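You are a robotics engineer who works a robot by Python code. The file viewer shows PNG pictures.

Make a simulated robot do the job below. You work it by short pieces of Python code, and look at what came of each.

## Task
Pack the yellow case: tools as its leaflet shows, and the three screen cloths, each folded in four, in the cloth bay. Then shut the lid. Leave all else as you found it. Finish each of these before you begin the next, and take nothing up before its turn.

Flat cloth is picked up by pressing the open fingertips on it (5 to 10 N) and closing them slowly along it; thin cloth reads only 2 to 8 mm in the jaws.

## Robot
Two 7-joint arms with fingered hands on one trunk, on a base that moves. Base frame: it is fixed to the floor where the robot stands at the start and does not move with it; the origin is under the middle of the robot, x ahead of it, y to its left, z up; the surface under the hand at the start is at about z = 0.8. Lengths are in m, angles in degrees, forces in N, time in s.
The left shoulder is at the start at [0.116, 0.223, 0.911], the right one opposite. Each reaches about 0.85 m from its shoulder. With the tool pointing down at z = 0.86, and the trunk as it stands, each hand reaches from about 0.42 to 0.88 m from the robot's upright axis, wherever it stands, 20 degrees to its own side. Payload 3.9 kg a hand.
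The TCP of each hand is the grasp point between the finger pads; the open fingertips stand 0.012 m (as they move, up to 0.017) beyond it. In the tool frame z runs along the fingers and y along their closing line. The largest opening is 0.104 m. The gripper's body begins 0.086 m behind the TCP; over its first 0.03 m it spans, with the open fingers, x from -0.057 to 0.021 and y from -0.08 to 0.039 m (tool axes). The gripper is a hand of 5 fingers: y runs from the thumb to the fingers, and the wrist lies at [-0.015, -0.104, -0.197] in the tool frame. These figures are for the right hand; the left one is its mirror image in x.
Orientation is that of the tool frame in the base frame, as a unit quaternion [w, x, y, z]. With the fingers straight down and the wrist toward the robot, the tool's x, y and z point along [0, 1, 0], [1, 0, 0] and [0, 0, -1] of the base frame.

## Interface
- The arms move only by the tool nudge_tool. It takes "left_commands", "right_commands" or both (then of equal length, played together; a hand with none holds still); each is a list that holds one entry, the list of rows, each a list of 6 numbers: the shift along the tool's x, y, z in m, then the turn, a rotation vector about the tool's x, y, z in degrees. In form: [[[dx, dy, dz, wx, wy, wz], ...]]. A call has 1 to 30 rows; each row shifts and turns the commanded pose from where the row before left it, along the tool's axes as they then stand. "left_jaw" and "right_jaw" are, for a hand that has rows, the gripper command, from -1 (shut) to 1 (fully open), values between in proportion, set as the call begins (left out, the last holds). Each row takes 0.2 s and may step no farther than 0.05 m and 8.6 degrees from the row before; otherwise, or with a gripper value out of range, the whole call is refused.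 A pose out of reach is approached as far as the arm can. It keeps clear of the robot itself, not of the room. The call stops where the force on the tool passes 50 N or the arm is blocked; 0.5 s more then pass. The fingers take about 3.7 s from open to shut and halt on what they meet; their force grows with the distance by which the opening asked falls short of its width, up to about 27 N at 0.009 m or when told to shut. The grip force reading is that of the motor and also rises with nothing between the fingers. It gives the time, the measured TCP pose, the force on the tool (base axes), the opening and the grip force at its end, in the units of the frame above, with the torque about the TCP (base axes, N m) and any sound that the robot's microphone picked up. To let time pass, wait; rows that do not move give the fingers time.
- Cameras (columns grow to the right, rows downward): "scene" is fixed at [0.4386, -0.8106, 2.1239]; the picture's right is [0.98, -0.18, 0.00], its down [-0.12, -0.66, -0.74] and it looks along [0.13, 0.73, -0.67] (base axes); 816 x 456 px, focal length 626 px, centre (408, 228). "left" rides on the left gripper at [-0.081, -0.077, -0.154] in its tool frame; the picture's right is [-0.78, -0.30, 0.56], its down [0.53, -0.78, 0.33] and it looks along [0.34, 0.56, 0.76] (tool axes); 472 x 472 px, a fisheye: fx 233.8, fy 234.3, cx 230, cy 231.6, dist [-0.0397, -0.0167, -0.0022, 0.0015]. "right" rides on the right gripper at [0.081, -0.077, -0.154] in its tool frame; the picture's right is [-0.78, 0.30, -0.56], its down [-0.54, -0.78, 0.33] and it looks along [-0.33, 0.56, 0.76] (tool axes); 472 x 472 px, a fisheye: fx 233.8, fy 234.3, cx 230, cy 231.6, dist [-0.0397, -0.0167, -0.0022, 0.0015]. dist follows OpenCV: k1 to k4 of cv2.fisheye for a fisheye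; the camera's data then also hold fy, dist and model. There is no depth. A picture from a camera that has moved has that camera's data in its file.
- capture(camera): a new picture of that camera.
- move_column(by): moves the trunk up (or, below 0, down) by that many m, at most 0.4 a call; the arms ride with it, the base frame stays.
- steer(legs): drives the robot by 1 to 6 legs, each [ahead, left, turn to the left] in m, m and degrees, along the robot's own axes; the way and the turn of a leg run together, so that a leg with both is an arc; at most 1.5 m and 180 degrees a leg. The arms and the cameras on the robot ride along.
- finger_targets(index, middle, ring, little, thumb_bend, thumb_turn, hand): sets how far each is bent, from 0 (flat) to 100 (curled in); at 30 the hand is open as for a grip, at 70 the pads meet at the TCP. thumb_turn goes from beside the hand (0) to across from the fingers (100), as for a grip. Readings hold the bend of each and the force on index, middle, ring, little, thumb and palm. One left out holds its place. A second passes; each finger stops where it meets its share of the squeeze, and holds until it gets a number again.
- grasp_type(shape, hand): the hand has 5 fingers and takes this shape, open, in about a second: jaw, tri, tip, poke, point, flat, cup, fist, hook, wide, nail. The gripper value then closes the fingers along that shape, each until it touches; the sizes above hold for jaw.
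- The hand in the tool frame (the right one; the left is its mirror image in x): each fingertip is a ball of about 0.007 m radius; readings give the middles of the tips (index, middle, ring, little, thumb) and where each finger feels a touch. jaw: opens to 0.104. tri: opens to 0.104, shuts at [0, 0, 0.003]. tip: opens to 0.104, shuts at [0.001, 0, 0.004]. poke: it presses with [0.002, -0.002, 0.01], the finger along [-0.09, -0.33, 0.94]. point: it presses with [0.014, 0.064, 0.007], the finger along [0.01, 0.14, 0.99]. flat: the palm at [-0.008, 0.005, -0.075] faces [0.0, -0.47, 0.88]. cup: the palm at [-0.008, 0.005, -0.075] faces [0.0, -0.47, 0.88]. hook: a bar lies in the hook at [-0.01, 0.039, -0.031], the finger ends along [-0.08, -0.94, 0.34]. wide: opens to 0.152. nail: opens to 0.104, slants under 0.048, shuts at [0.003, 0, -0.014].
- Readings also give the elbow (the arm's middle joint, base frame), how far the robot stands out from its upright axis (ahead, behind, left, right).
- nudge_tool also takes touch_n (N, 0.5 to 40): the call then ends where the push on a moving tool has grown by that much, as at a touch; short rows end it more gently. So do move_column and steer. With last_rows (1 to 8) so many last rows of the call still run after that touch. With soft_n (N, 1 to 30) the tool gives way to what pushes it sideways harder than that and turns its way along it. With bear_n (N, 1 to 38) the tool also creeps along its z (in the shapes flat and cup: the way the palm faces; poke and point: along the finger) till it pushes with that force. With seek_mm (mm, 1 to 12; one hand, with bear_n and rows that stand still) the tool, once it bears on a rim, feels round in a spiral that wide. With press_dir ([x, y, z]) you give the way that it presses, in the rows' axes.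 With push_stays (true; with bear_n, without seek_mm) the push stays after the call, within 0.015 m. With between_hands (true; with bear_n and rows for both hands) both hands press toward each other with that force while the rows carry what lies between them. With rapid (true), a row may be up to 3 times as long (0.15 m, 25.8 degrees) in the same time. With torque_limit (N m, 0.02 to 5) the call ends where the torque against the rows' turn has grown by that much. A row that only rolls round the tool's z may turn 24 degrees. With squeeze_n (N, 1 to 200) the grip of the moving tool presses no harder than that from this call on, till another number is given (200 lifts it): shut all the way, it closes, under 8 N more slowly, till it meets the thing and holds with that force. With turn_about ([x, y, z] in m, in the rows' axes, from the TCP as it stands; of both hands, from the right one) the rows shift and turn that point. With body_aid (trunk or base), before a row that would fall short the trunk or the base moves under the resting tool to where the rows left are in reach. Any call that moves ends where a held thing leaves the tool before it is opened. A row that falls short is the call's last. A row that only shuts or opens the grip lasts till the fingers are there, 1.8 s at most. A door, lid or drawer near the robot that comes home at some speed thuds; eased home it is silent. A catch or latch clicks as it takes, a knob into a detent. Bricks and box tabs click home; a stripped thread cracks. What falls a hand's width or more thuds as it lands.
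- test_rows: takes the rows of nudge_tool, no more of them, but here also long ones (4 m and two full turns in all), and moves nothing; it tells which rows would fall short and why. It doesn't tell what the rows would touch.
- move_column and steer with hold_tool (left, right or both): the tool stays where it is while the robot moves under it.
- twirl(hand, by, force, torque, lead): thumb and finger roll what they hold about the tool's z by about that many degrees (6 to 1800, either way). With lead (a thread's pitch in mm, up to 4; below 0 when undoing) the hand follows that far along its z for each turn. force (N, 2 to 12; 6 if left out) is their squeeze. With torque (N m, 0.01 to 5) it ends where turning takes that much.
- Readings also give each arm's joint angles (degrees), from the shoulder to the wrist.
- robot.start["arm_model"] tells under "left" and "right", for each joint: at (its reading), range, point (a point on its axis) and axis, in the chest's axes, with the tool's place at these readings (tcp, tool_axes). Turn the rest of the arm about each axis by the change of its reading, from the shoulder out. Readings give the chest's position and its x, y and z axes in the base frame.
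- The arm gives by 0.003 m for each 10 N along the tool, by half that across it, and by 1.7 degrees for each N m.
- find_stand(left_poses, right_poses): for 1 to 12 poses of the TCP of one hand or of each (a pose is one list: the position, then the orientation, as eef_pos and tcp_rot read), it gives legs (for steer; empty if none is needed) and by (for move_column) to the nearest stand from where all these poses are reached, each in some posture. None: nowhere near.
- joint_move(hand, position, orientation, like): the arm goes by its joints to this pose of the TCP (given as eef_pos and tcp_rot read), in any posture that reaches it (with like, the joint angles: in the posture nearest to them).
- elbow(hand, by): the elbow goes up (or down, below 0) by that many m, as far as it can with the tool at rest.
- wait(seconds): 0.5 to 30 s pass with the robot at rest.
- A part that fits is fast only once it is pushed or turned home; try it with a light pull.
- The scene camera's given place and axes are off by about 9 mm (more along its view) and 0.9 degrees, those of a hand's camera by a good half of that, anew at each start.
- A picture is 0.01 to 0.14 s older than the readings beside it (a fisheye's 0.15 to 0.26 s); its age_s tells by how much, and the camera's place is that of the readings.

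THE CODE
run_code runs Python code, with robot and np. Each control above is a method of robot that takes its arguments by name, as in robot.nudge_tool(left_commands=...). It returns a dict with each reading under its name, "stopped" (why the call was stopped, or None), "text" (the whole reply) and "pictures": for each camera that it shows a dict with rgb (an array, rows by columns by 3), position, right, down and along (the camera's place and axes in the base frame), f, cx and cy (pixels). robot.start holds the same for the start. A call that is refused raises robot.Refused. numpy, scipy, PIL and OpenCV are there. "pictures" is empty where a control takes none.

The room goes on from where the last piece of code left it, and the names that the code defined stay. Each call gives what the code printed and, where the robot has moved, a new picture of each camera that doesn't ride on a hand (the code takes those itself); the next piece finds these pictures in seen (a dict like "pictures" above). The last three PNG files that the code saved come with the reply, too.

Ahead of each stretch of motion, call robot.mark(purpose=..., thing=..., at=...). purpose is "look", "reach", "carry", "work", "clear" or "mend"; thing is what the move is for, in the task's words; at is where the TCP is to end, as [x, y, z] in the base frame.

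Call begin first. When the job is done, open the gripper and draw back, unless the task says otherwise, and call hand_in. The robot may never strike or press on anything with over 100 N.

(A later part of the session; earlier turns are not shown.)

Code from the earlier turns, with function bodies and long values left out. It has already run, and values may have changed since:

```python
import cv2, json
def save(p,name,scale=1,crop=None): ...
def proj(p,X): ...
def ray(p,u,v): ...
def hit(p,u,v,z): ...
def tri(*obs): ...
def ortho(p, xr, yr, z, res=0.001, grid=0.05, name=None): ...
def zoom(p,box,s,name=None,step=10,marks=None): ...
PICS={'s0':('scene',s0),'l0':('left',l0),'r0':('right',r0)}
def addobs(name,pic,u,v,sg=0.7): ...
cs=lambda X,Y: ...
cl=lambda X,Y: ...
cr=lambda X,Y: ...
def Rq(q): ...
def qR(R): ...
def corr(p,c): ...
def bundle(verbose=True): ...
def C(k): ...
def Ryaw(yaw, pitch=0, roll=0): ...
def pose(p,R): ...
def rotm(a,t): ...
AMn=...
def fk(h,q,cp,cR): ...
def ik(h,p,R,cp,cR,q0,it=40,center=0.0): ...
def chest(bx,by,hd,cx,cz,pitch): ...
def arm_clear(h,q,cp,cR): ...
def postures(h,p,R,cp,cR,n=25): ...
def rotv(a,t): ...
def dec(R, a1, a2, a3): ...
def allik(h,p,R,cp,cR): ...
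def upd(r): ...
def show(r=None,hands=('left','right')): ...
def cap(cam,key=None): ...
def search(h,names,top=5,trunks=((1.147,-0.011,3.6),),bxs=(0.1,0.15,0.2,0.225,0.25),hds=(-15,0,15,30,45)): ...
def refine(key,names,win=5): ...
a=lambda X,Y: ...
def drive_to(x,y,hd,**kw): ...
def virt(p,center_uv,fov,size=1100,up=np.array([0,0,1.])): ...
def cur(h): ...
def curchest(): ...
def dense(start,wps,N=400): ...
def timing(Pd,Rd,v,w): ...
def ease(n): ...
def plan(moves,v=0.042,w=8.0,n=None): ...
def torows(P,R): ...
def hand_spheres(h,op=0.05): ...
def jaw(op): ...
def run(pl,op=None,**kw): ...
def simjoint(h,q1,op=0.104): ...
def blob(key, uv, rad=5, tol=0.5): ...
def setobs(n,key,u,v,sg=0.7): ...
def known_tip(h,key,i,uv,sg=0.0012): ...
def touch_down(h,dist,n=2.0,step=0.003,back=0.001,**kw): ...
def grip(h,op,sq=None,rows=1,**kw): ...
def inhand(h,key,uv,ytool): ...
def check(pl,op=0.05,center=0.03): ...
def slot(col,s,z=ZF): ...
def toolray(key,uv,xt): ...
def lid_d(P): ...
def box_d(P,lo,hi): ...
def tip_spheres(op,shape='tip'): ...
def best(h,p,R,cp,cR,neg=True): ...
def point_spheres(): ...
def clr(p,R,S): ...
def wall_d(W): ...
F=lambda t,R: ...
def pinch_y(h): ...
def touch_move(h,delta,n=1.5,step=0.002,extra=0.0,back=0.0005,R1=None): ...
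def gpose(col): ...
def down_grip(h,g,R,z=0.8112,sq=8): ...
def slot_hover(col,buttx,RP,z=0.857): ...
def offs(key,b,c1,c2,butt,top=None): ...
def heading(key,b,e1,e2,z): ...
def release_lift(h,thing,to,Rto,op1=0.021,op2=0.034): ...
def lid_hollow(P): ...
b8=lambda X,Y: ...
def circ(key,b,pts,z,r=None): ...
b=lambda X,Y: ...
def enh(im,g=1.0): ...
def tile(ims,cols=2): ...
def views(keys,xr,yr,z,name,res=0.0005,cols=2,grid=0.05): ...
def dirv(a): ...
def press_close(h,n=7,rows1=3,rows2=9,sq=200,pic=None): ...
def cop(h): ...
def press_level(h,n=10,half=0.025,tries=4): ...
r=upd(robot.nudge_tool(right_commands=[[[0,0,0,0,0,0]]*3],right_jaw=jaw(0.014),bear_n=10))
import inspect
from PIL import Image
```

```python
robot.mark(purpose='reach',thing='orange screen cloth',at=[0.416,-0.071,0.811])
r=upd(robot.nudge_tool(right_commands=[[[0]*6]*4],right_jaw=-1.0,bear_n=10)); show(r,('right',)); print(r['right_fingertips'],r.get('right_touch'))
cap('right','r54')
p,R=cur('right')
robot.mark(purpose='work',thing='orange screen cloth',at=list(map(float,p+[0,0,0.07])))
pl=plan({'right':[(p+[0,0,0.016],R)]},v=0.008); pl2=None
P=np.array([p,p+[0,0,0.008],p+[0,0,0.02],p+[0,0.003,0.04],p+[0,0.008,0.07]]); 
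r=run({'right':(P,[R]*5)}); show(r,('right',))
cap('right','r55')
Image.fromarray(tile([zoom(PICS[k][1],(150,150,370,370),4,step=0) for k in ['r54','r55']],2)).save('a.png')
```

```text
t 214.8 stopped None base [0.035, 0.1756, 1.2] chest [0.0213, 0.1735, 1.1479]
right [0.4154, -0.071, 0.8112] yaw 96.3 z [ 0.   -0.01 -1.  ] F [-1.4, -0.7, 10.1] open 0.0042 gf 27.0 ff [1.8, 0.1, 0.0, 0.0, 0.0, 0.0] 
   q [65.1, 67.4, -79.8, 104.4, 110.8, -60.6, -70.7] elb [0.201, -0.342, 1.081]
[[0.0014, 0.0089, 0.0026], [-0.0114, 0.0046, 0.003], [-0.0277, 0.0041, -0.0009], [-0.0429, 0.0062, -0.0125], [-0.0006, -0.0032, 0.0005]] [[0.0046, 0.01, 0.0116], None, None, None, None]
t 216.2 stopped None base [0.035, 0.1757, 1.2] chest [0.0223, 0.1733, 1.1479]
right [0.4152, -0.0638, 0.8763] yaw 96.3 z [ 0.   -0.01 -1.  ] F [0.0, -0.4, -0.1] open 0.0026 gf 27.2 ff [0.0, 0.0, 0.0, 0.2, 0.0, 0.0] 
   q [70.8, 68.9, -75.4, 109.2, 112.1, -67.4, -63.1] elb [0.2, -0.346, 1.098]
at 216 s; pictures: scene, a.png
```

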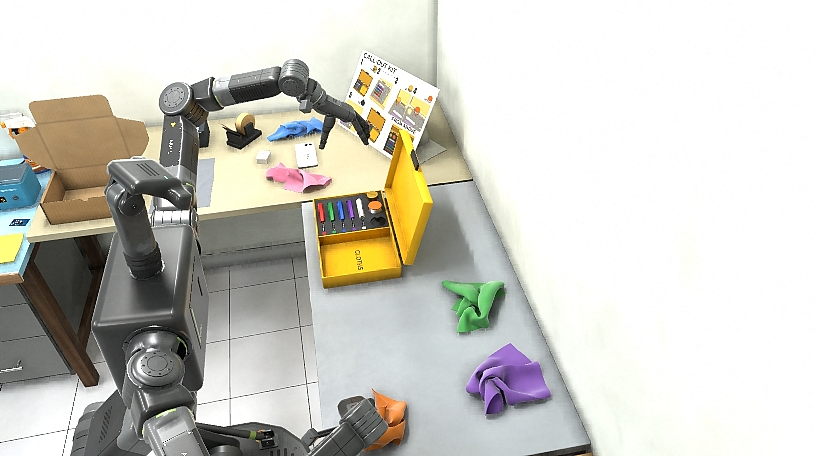

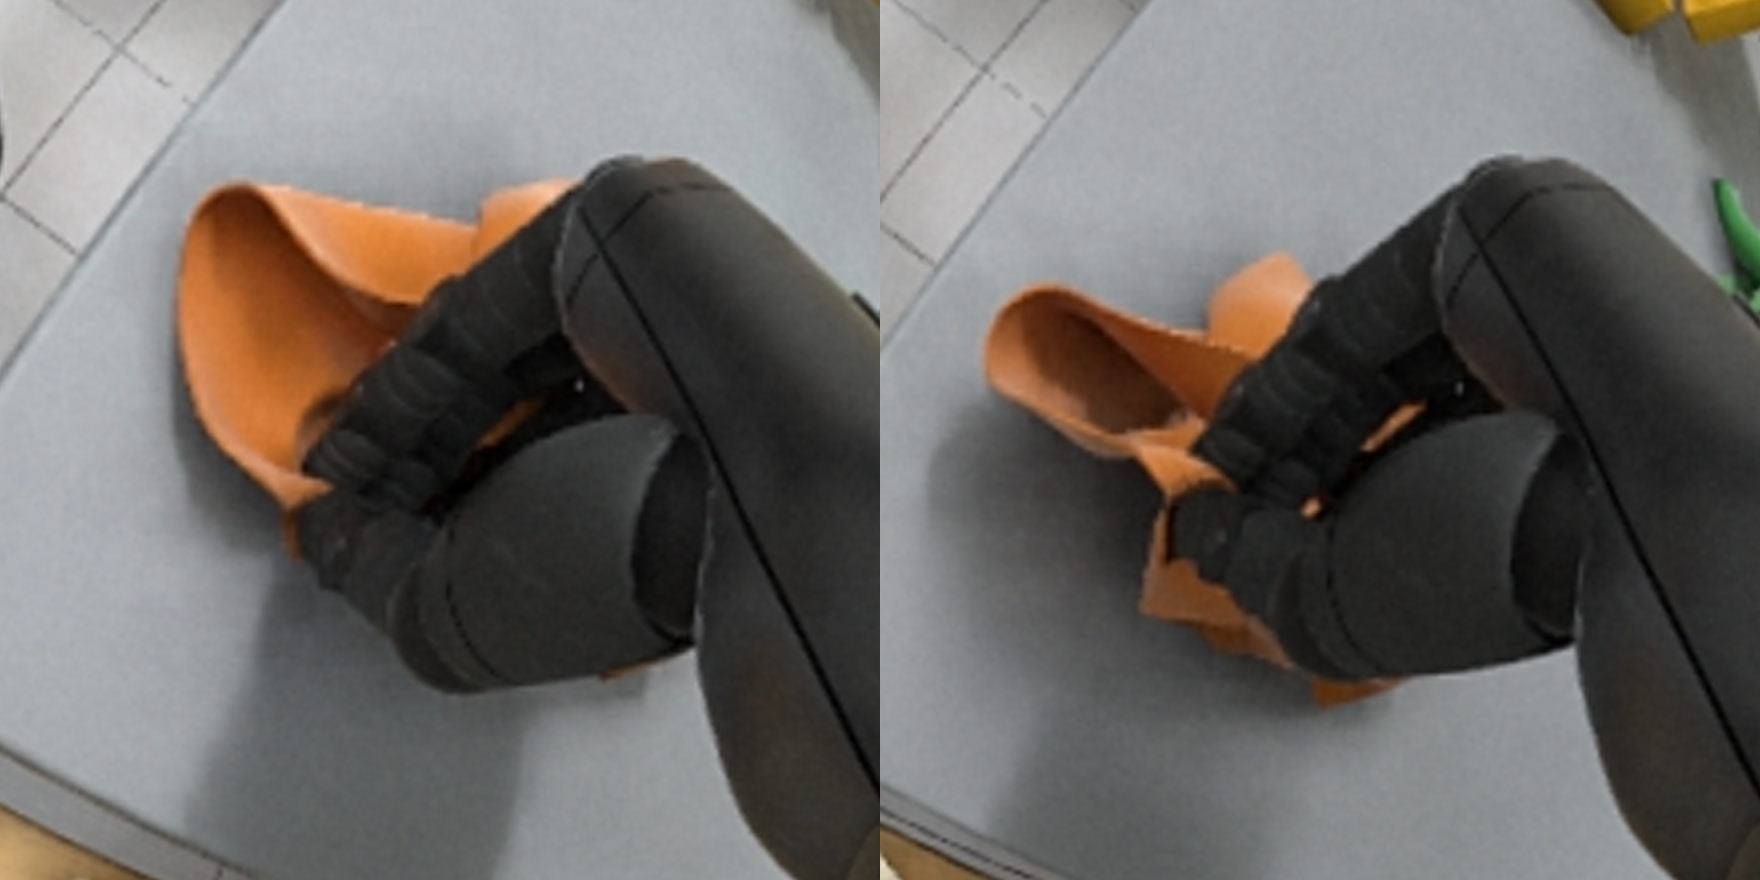

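```python
def Rside(yaw=0,roll=90,pitch=0):
    return Ryaw(yaw,pitch,roll)
print(Ryaw(0,0,90).round(2), Ryaw(0,0,-90).round(2))
cp,cR=curchest()
for nm,p,R in [('r hang',[0.47,0.12,1.22],Ryaw(80)),('r hang45',[0.47,0.12,1.22],Ryaw(45)),('r hang130',[0.47,0.12,1.22],Ryaw(130)),('r hang0',[0.47,0.12,1.22],Ryaw(0))]:
    print(nm,best('right',np.array(p),R,cp,cR))
for yw in (-30,0,30,60):
  for rl in (-60,-90,-110):
    for p in ([0.46,0.32,1.0],[0.47,0.15,0.97]):
        print(yw,rl,p,best('left',np.array(p),Ryaw(yw,0,rl),cp,cR))
print(AMn['left']['rng'],AMn['right']['rng'])
```

```text
[[ 0.  1.  0.]
 [ 0.  0.  1.]
 [ 1.  0. -0.]] [[ 0.  1.  0.]
 [ 0.  0. -1.]
 [-1.  0. -0.]]
r hang (np.float64(35.76963883531971), ([124, 34, -85, 85, 128, -79, -20], [0.31, -0.21, 1.29], np.float64(0.559)))
r hang45 (np.float64(39.30843565799644), ([129, 36, -86, 98, 109, -76, 24], [0.29, -0.22, 1.31], np.float64(0.568)))
r hang130 (np.float64(11.571062291115894), ([125, 19, -94, 59, 151, -103, -74], [0.34, -0.13, 1.31], np.float64(0.507)))
r hang0 (np.float64(28.03868140225714), ([141, 28, -97, 101, 99, -87, 73], [0.27, -0.18, 1.37], np.float64(0.542)))
-30 -60 [0.46, 0.32, 1.0] (np.float64(41.49823479313284), ([50, 58, -42, 102, 123, -59, 14], [0.19, 0.67, 1.03], np.float64(0.165)))
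-30 -60 [0.47, 0.15, 0.97] (np.float64(40.5), ([66, 41, -69, 104, 106, -37, 32], [0.29, 0.6, 1.03], np.float64(0.175)))
-30 -90 [0.46, 0.32, 1.0] (np.float64(19.28585515847243), ([36, 50, -35, 92, 145, -61, 6], [0.18, 0.64, 0.97], np.float64(0.128)))
-30 -90 [0.47, 0.15, 0.97] (np.float64(25.2850211620417), ([91, 36, -122, 93, -135, -41, -57], [0.33, 0.58, 1.12], np.float64(0.135)))
-30 -110 [0.46, 0.32, 1.0] (np.float64(21.96476446503442), ([88, 53, -125, 88, -140, -70, -42], [0.26, 0.65, 1.11], np.float64(0.119)))
-30 -110 [0.47, 0.15, 0.97] (np.float64(31.67019063513638), ([78, 33, -115, 86, -130, -54, -55], [0.32, 0.56, 1.06], np.float64(0.134)))
0 -60 [0.46, 0.32, 1.0] (np.float64(17.5), ([-45, 114, 29, 126, -69, -4, -129], [0.17, 0.69, 1.23], np.float64(0.265)))
0 -60 [0.47, 0.15, 0.97] (np.float64(19.0), ([50, 40, -59, 125, 36, -46, 100], [0.25, 0.6, 0.98], np.float64(0.276)))
0 -90 [0.46, 0.32, 1.0] (np.float64(26.0), ([64, 75, -89, 118, -131, -21, -70], [0.14, 0.71, 1.1], np.float64(0.239)))
0 -90 [0.47, 0.15, 0.97] (np.float64(27.0), ([68, 46, -98, 117, -61, -26, -144], [0.27, 0.62, 1.04], np.float64(0.246)))
0 -110 [0.46, 0.32, 1.0] (np.float64(32.75), ([45, 67, -76, 111, -127, -38, -70], [0.15, 0.69, 1.04], np.float64(0.222)))
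0 -110 [0.47, 0.15, 0.97] (np.float64(36.5), ([67, 39, -108, 108, -87, -48, -110], [0.29, 0.59, 1.02], np.float64(0.236)))
30 -60 [0.46, 0.32, 1.0] (-1, None)
30 -60 [0.47, 0.15, 0.97] (np.float64(10.5), ([52, 28, -70, 134, -1, -85, 134], [0.28, 0.54, 0.95], np.float64(0.293)))
30 -90 [0.46, 0.32, 1.0] (np.float64(7.0), ([0, 53, -23, 137, -20, -27, 154], [0.06, 0.65, 0.94], np.float64(0.323)))
30 -90 [0.47, 0.15, 0.97] (np.float64(17.0), ([86, 25, -126, 127, -32, -87, -154], [0.35, 0.53, 1.1], np.float64(0.262)))
30 -110 [0.46, 0.32, 1.0] (np.float64(17.0), ([16, 59, -53, 127, -80, -42, -138], [0.1, 0.67, 0.97], np.float64(0.3)))
30 -110 [0.47, 0.15, 0.97] (np.float64(27.352270896522413), ([70, 26, -119, 115, -57, -88, -143], [0.33, 0.53, 1.02], np.float64(0.265)))
60 -60 [0.46, 0.32, 1.0] (-1, None)
60 -60 [0.47, 0.15, 0.97] (np.float64(15.640138962847914), ([118, -7, -125, 124, 49, -99, -142], [0.35, 0.34, 1.27], np.float64(0.34)))
60 -90 [0.46, 0.32, 1.0] (np.float64(2.75), ([31, 45, -68, 141, -46, -87, 167], [0.17, 0.62, 0.93], np.float64(0.372)))
60 -90 [0.47, 0.15, 0.97] (np.float64(-0.8021961852934023), ([49, 13, -91, 118, -47, -107, 169], [0.28, 0.46, 0.92], np.float64(0.283)))
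60 -110 [0.46, 0.32, 1.0] (np.float64(11.239519968713665), ([54, 44, -101, 129, -62, -102, -161], [0.24, 0.61, 0.99], np.float64(0.335)))
60 -110 [0.47, 0.15, 0.97] (np.float64(3.57268311442148), ([54, 11, -104, 106, -57, -111, -167], [0.3, 0.44, 0.94], np.float64(0.268)))
[[ -66.  170.]
 [ -23.  147.]
 [-147.  147.]
 [   2.  144.]
 [-164.  164.]
 [-115.  115.]
 [-172.  172.]] [[ -66.  170.]
 [ -23.  147.]
 [-147.  147.]
 [   2.  144.]
 [-164.  164.]
 [-115.  115.]
 [-172.  172.]]
at 216 s; pictures: none, as the robot has not moved
```

```python
pr,Rr=cur('right'); pl_,Rl=cur('left')
pl=plan({'right':[([0.43,-0.03,1.05],Ryaw(88)),([0.47,0.10,1.22],Ryaw(75))],'left':[([0.49,0.33,1.04],Ryaw(-30,0,-55))]},v=0.035)
ok=check(pl,0.1)
if ok:
    robot.mark(purpose='work',thing='orange screen cloth',at=[0.47,0.10,1.22])
    r=run(pl,op={'left':0.08}); show(r)
    cap('right','r56');cap('left','l4');cap('scene','s7')
    Image.fromarray(tile([zoom(PICS[k][1],(0,0,472,472),2,step=0) for k in ['l4','r56']],2)).save('a.png')
    zoom(PICS['s7'][1],(280,130,560,400),4,'b.png')
```

```text
right rows 13 ok True jmargin 26 arm-lid 0.496 hand-lid 0.378 (row 13) zmin 0.863 wall 0.410 elbz 1.10 q [111.0, 34.0, -64.0, 88.0, 113.0, -89.0, -9.0] elb [ 0.33 -0.22  1.24]
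left rows 13 ok False jmargin 2 arm-lid 0.134 hand-lid 0.100 (row 9) zmin 1.000 wall 0.370 elbz 1.21 q [-64.0, 120.0, 60.0, 97.0, 162.0, -45.0, -12.0] elb [0.22 0.67 1.21]
test: every row is in reach
t 220.0 stopped None base [0.035, 0.1757, 1.2] chest [0.0238, 0.1735, 1.1478]
left [0.4903, 0.3299, 1.0399] yaw -29.7 z [-0.41 -0.71 -0.57] F [0.0, 1.1, 0.2] open 0.0814 gf 0.2 ff [0.0, 0.0, 0.0, 0.1, 0.0, 0.0] 
   q [-62.7, 121.0, 57.0, 97.8, 164.9, -43.3, -13.5] elb [0.224, 0.672, 1.21]
right [0.472, 0.0991, 1.2199] yaw 74.8 z [-0.    0.01 -1.  ] F [-0.1, -0.4, 0.0] open 0.0026 gf 26.8 ff [0.0, 0.1, 0.1, 0.0, 0.0, 0.1] 
   q [113.1, 35.8, -67.3, 88.9, 115.5, -86.7, -9.7] elb [0.328, -0.221, 1.246]
at 220 s; pictures: scene, a.png, b.png
```

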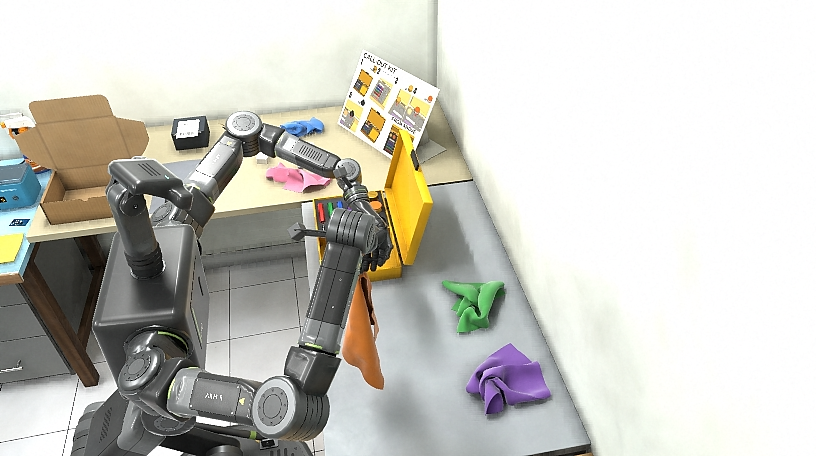

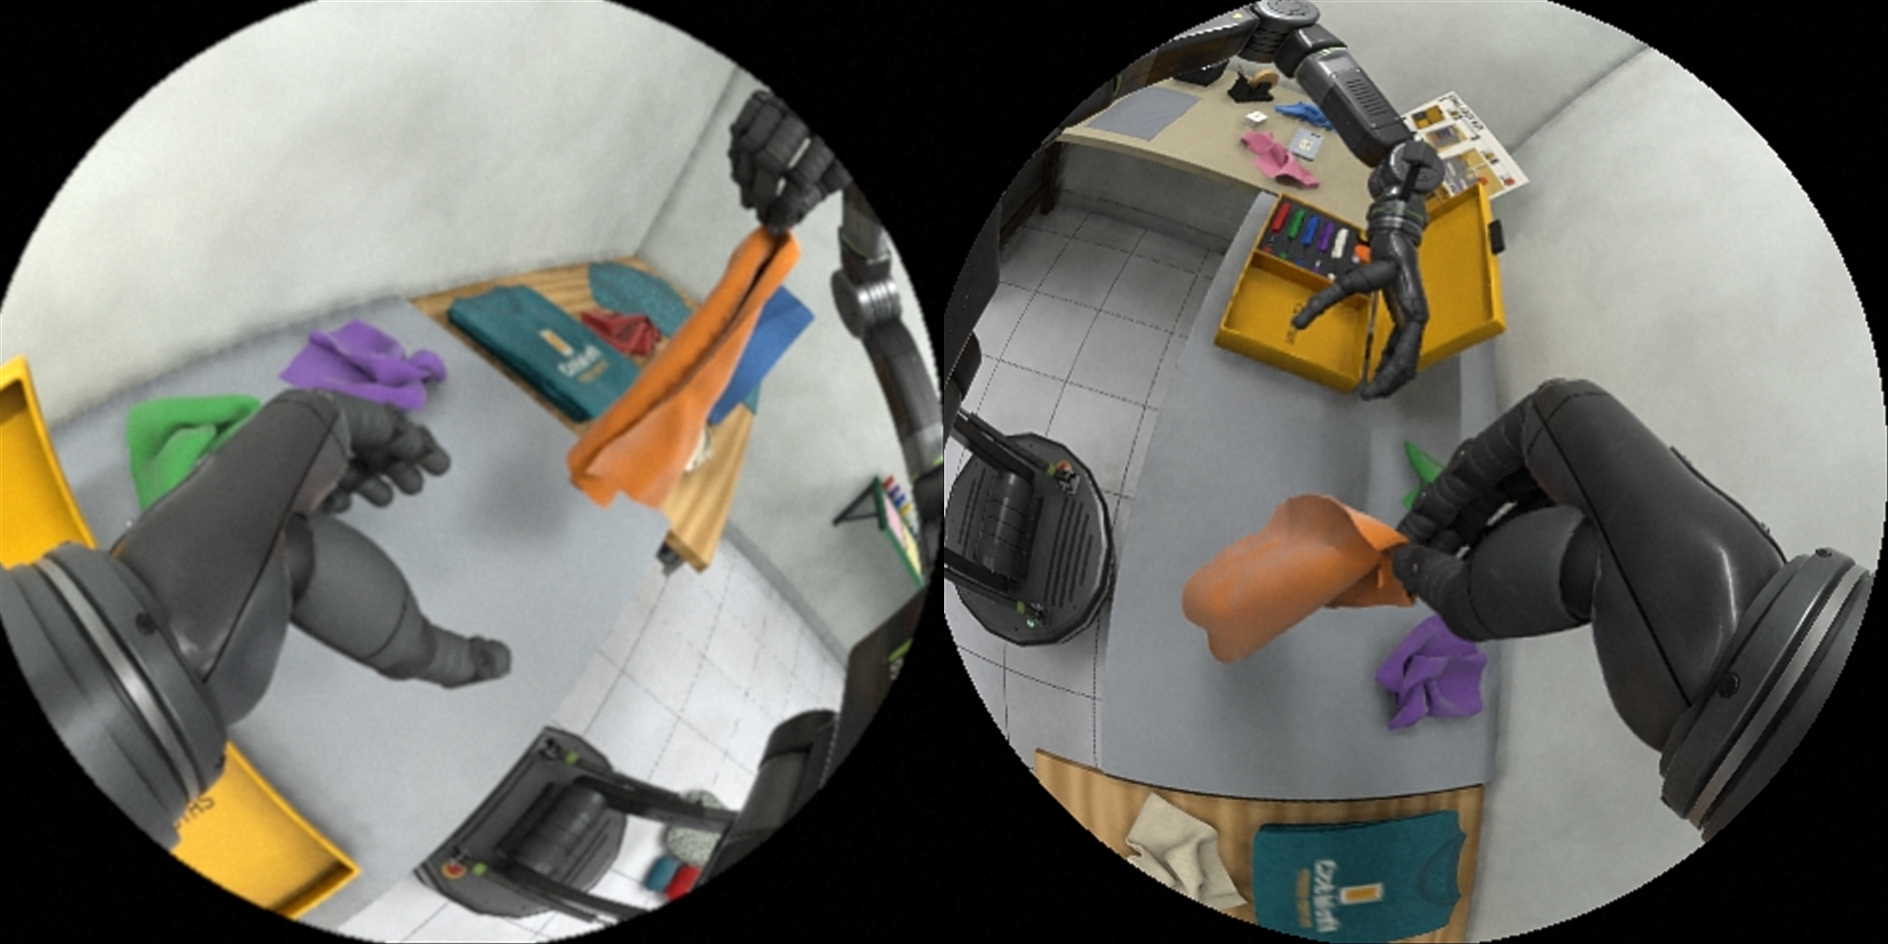

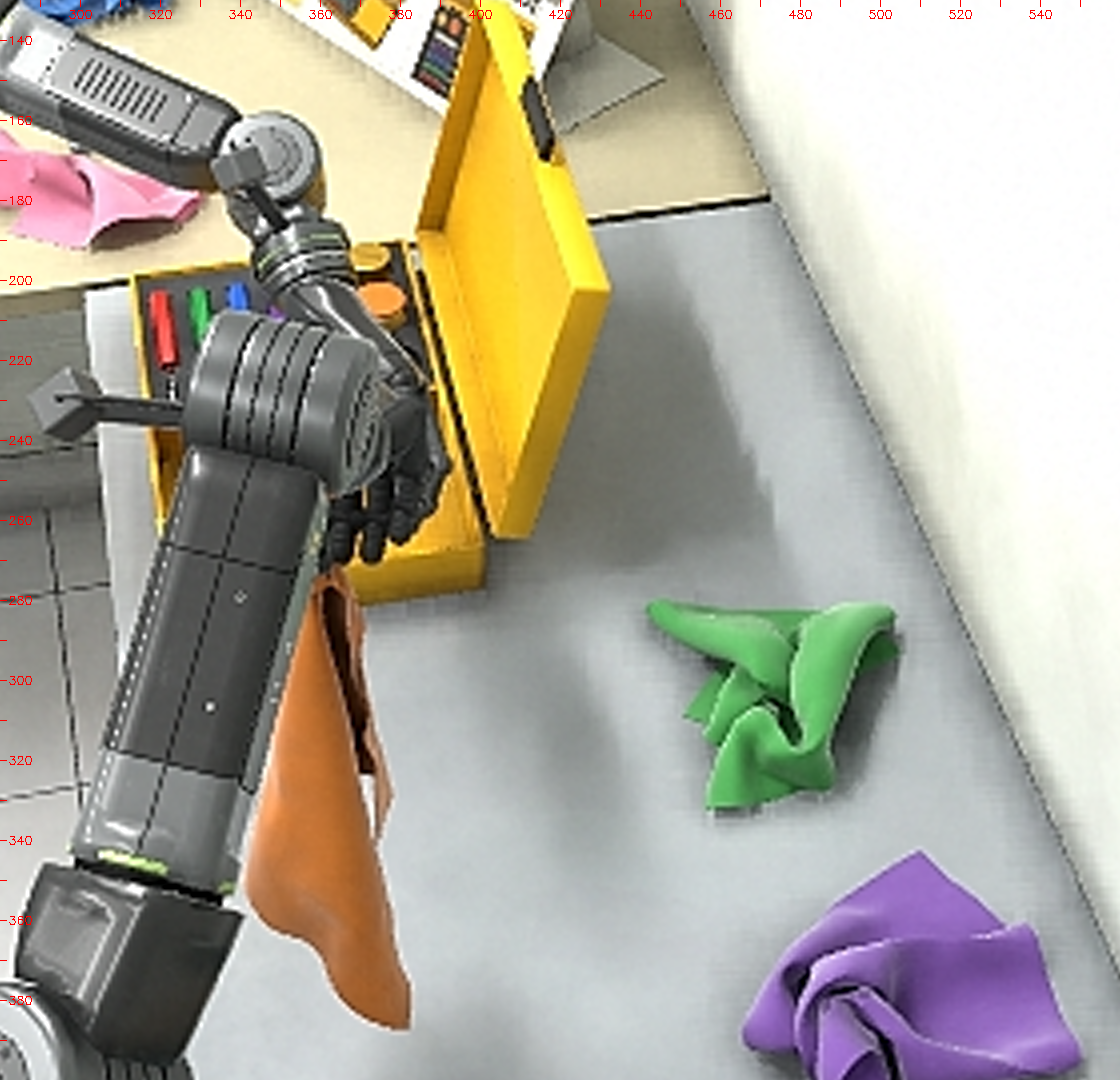

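```python
def capavg(cam,key,n=4):
    ps=[robot.capture(camera=cam)['pictures'][cam] for _ in range(n)]
    p=dict(ps[-1]); p['rgb']=np.mean([q['rgb'].astype(float) for q in ps],0).round().astype(np.uint8); PICS[key]=(cam,p)
    return max(np.abs(q['rgb'].astype(float)-ps[0]['rgb']).mean() for q in ps)
print(capavg('left','l5'),capavg('right','r57'),capavg('scene','s8'))
zoom(PICS['l5'][1],(260,90,430,280),6,'a.png')
zoom(PICS['r57'][1],(100,220,270,350),7,'b.png')
zoom(PICS['s8'][1],(320,255,420,400),7,'c.png')
```

```text
9.943957674997606 9.050780127836829 0.9545914674349272
at 224 s; pictures: a.png, b.png, c.png
```

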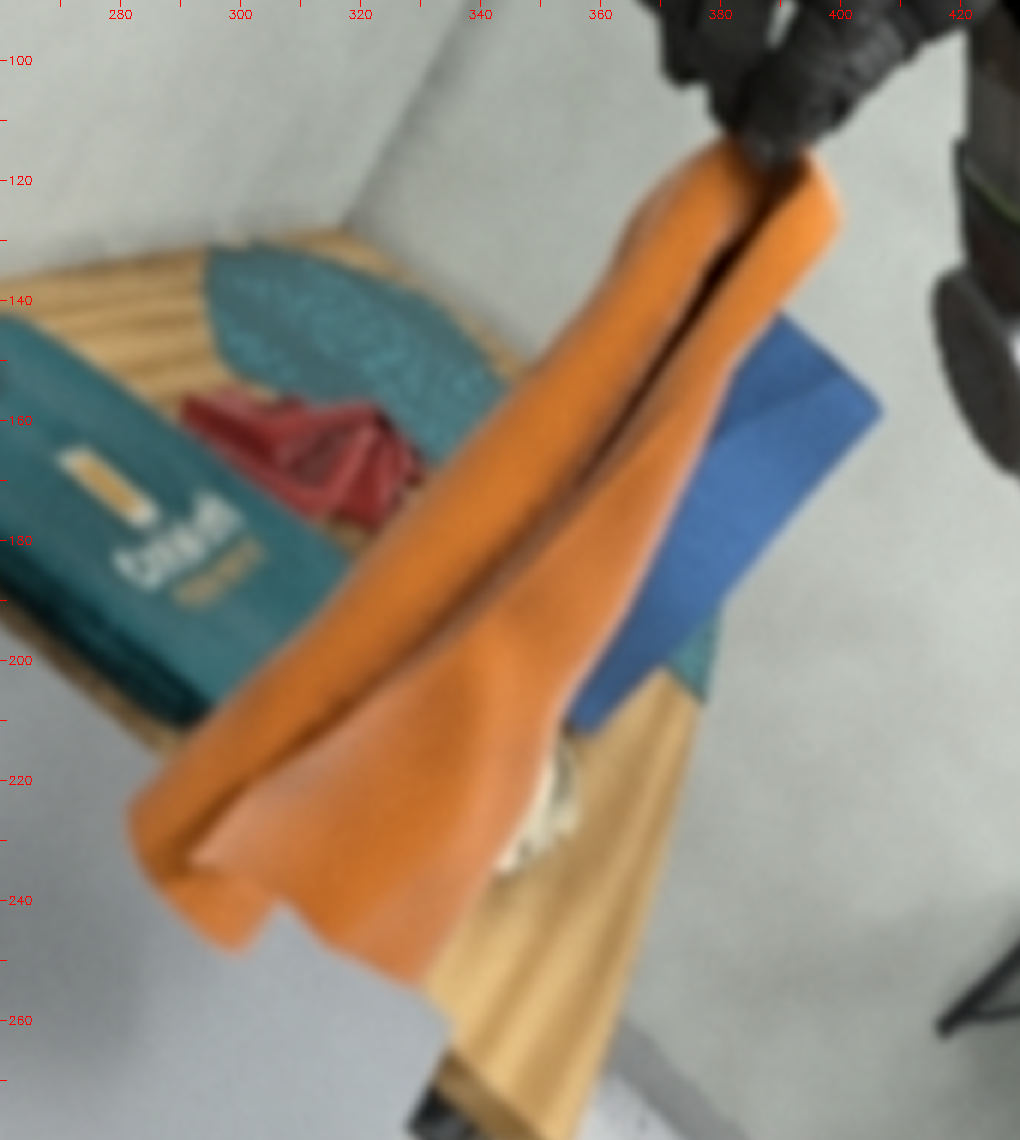

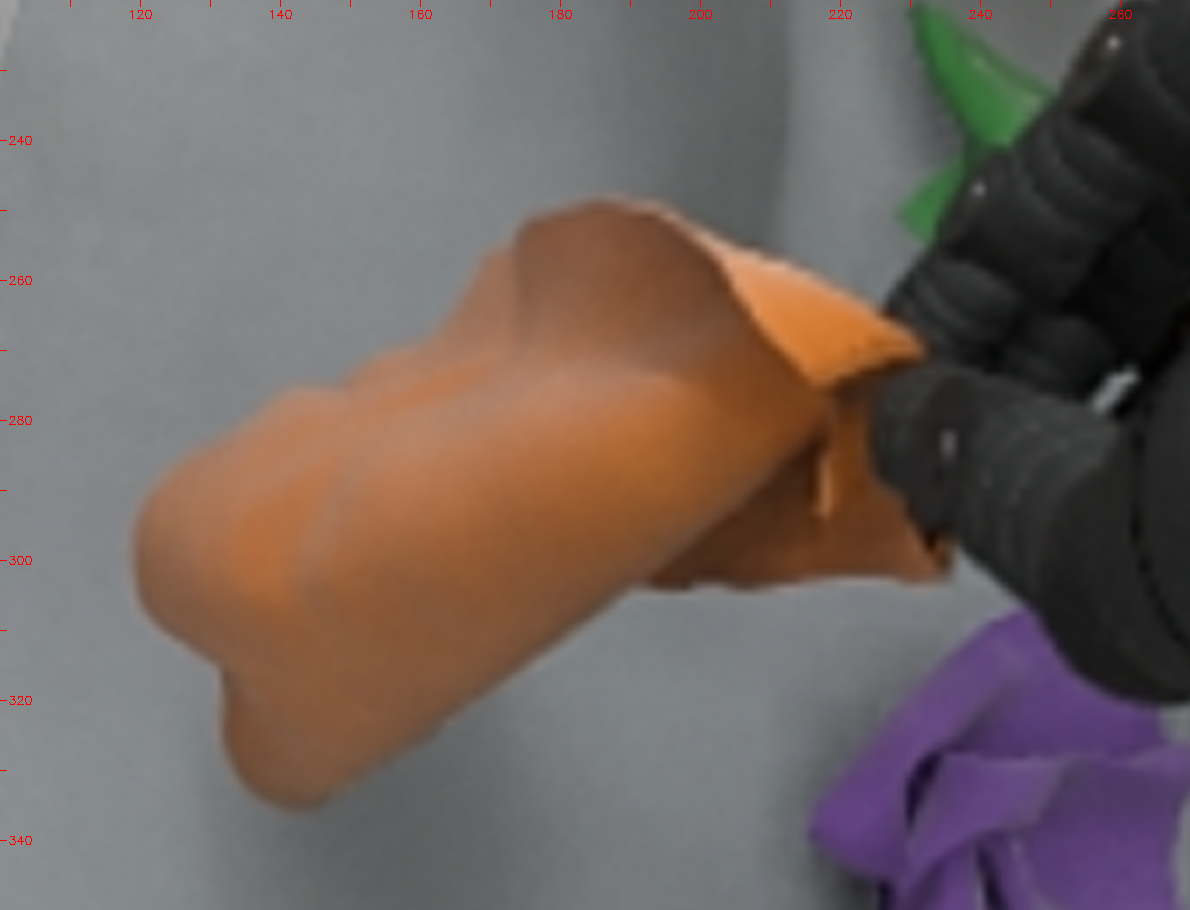

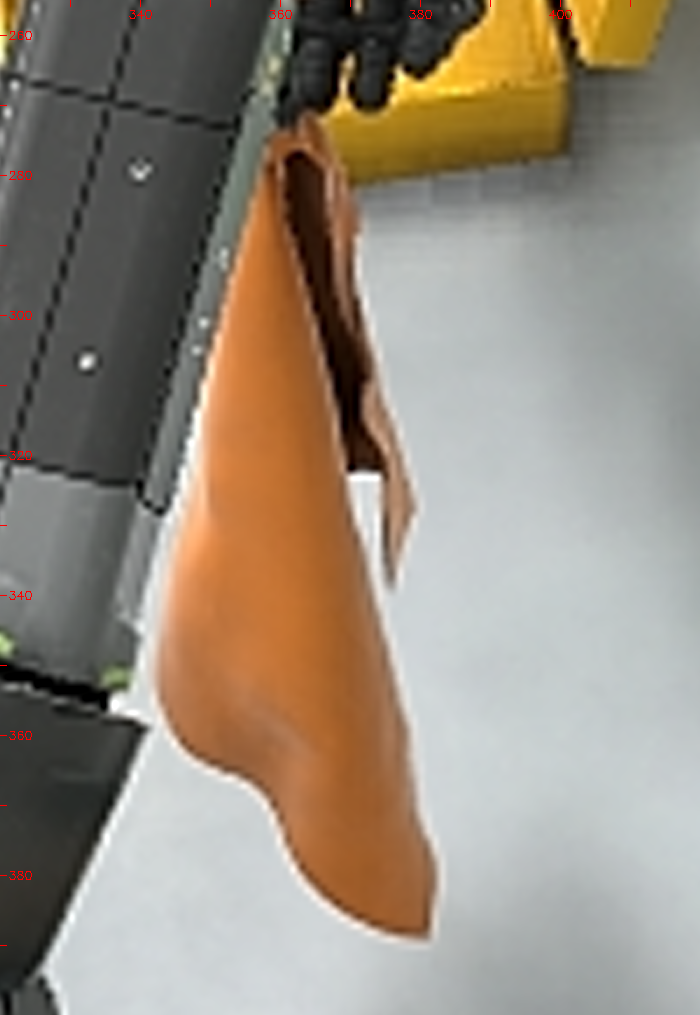

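```python
S={'a':(376.3,339),'b':(370,322),'c':(381.5,389),'d':(343,350),'e':(379.5,328)}
L={'A':(292,233),'B':(299,249),'C':(329,254),'D':(282,227),'E':(313,246)}
for s,uv in S.items():
    for l,uv2 in L.items():
        o=tri((C('s8'),*uv),(C('l5'),*uv2)); 
        X=o[0] if isinstance(o,tuple) else o
        e=np.linalg.norm(proj(C('l5'),X)-uv2)
        if e<5: print(s,l,np.round(X,3),round(e,1),'dist',round(np.linalg.norm(X-cur('right')[0]),3),'right px',proj(C('r57'),X).round())
print(proj(C('l5'),cur('right')[0]),proj(C('s8'),cur('right')[0]))
```

```text
a A [0.493 0.121 0.963] 2.3 dist 0.258 right px [164. 292.]
a D [0.503 0.124 0.961] 3.4 dist 0.262 right px [169. 292.]
b A [0.487 0.154 0.988] 0.4 dist 0.239 right px [168. 272.]
c A [0.495 0.031 0.895] 0.6 dist 0.333 right px [149. 338.]
d C [0.417 0.1   0.968] 0.7 dist 0.258 right px [122. 293.]
e D [0.507 0.142 0.975] 0.6 dist 0.251 right px [175. 282.]
[391.25153829 113.08988391] [359.00073862 268.75103168]
at 224 s; pictures: none, as the robot has not moved
```

```python
def epi(k1,uv,k2,zs=np.arange(0.86,1.22,0.02)):
    return [proj(C(k2),hit(C(k1),uv[0],uv[1],z)) for z in zs]
m=[]
for s in 'abce': m+=epi('s8',S[s],'l5',np.arange(0.88,1.04,0.01))
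a=zoom(PICS['l5'][1],(260,190,380,290),8,marks=m)
v=virt(C('l5'),(340,190),50,size=900)
from PIL import ImageOps
def stretch(im,lo=2,hi=99.5):
    f=im.astype(float); a,b=np.percentile(f,lo),np.percentile(f,hi); return np.clip((f-a)/(b-a)*255,0,255).astype(np.uint8)
def sharp(im,s=3,k=1.2):
    f=im.astype(np.float32); return np.clip(f+k*(f-cv2.GaussianBlur(f,(0,0),s)),0,255).astype(np.uint8)
Image.fromarray(tile([a,sharp(v,6)],2)).save('a.png')
for s in 'abce':
    print(s,[hit(C('s8'),*S[s],z).round(3).tolist() for z in (0.9,0.95,1.0)])
```

```text
a [[0.5, 0.172, 0.9], [0.498, 0.132, 0.95], [0.495, 0.092, 1.0]]
b [[0.492, 0.228, 0.9], [0.489, 0.186, 0.95], [0.487, 0.143, 1.0]]
c [[0.494, 0.028, 0.9], [0.491, -0.007, 0.95], [0.489, -0.041, 1.0]]
e [[0.513, 0.205, 0.9], [0.51, 0.163, 0.95], [0.506, 0.122, 1.0]]
at 224 s; pictures: a.png
```

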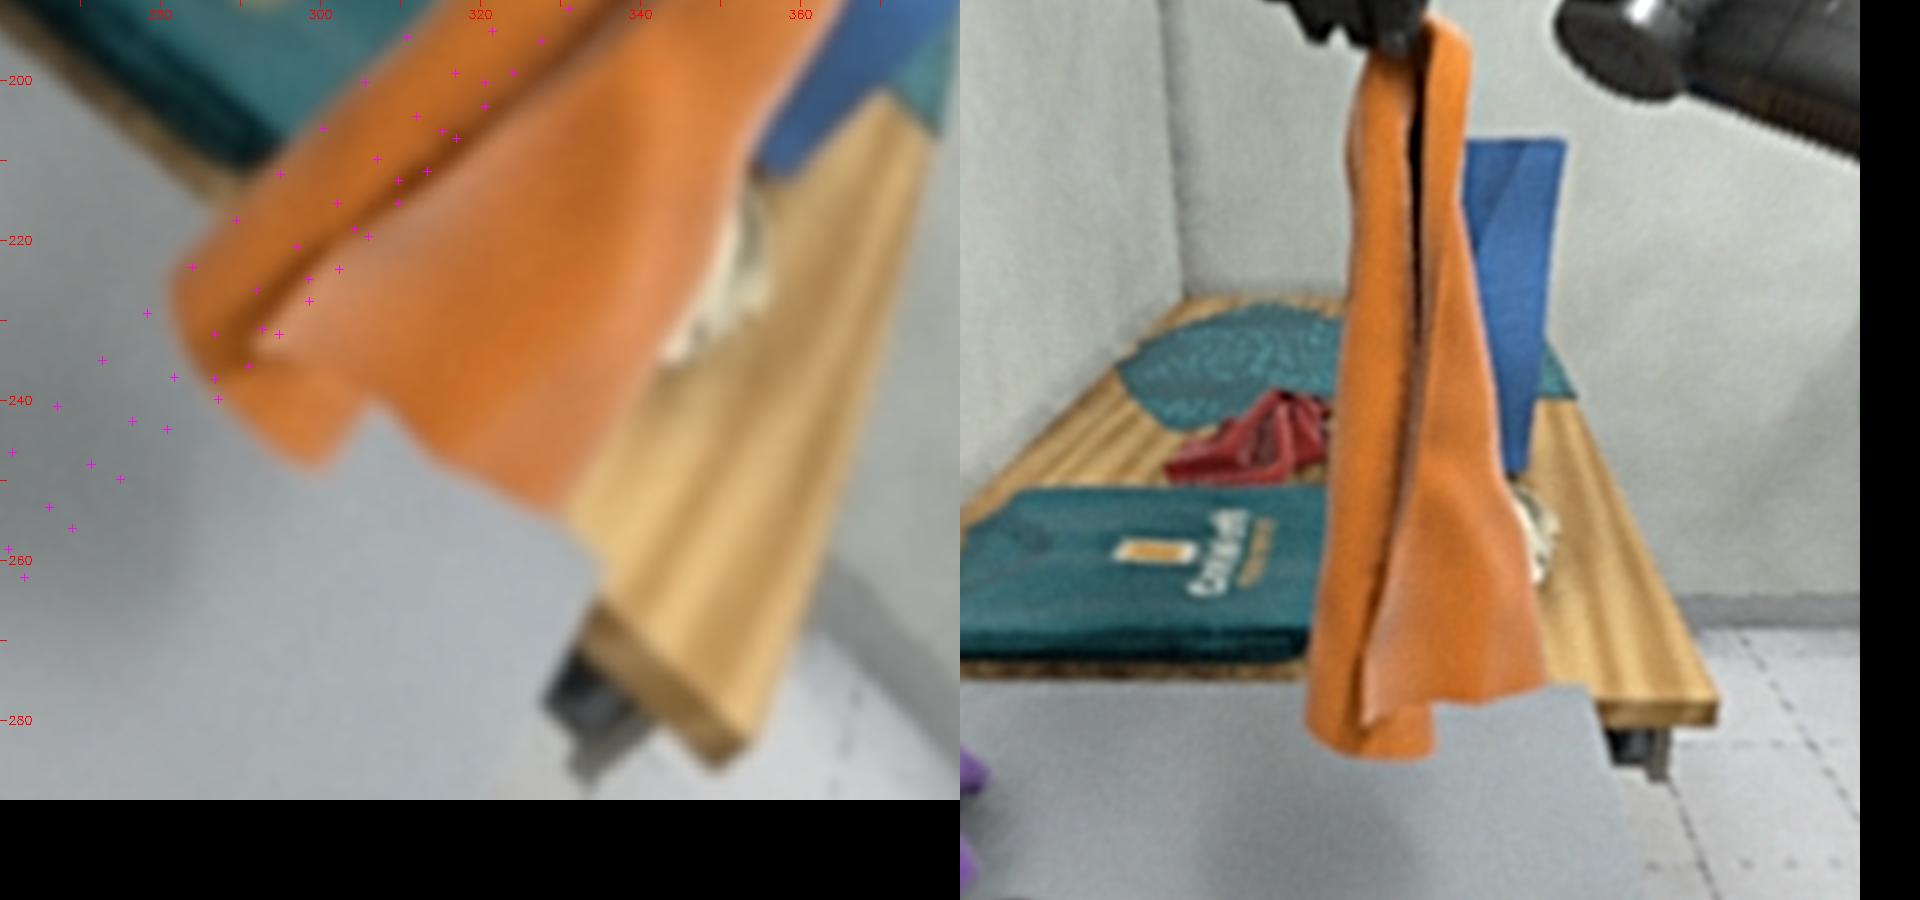

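```python
rim=[(217,275),(203,258),(195,250.5),(185,249),(176,251),(173,257),(168,257),(162,268)]
im=zoom(PICS['l5'][1],(270,100,420,270),7,step=10)
g=PICS['l5'][1]['rgb'].astype(np.float32)
ch=cv2.GaussianBlur(g[...,0]*0.3+g[...,1]*0.4+g[...,2]*0.9,(0,0),0.5)
e=np.clip((ch-95)*3.0,0,255).astype(np.uint8)
im2=zoom(np.dstack([e]*3),(270,100,420,270),7,step=10)
for i,uv in enumerate(rim):
    zs=np.arange(0.96,1.23,0.005); P=np.array([hit(C('r57'),*uv,z) for z in zs]); q=(proj(C('l5'),P)-[270,100])*7
    cv2.polylines(im,[q.astype(np.int32)],False,(0,0,255),1)
    for z,qq in list(zip(zs,q))[::8]: cv2.putText(im,'%d:%.2f'%(i,z),tuple(map(int,qq)),0,0.4,(0,0,0),1); cv2.circle(im,tuple(map(int,qq)),2,(0,0,0),-1)
Image.fromarray(tile([im,im2],2)).save('a.png')
g=PICS['r57'][1]['rgb'].astype(np.float32); ch=g[...,0]*0.5+g[...,1]*0.4+g[...,2]*0.5
e=np.clip((ch-110)*2.6,0,255).astype(np.uint8); zoom(np.dstack([e]*3),(110,235,250,345),9,'b.png')
```

```text
at 224 s; pictures: b.png
```

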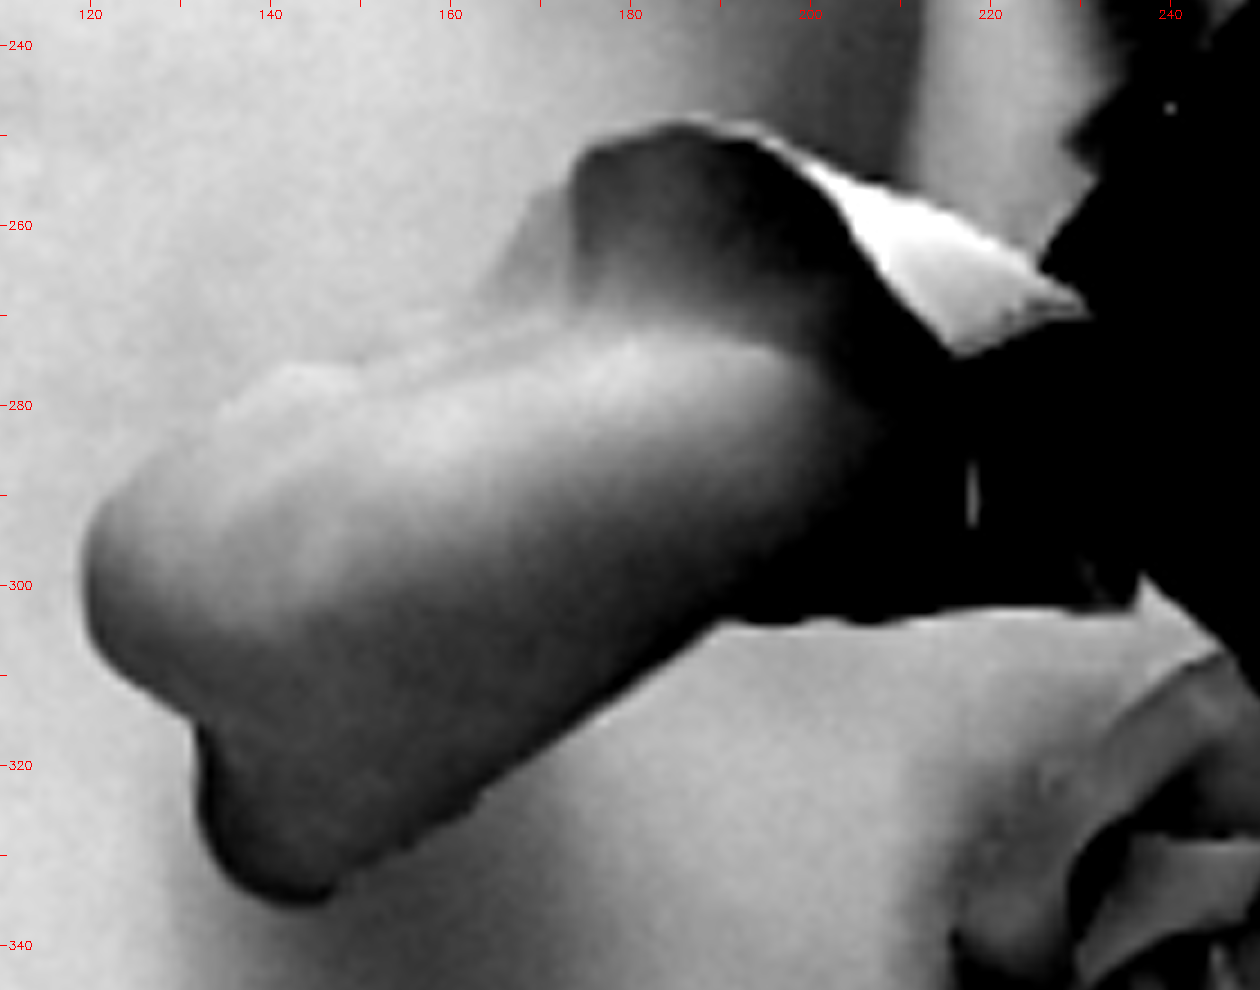

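View a.png

```text
The path a.png is not an absolute path, it should start with `/`. Maybe you meant /a.png?
```

```python
Image.fromarray(im).save('c.png'); Image.fromarray(im2).save('d.png')
```

```text
at 224 s; pictures: c.png, d.png
```

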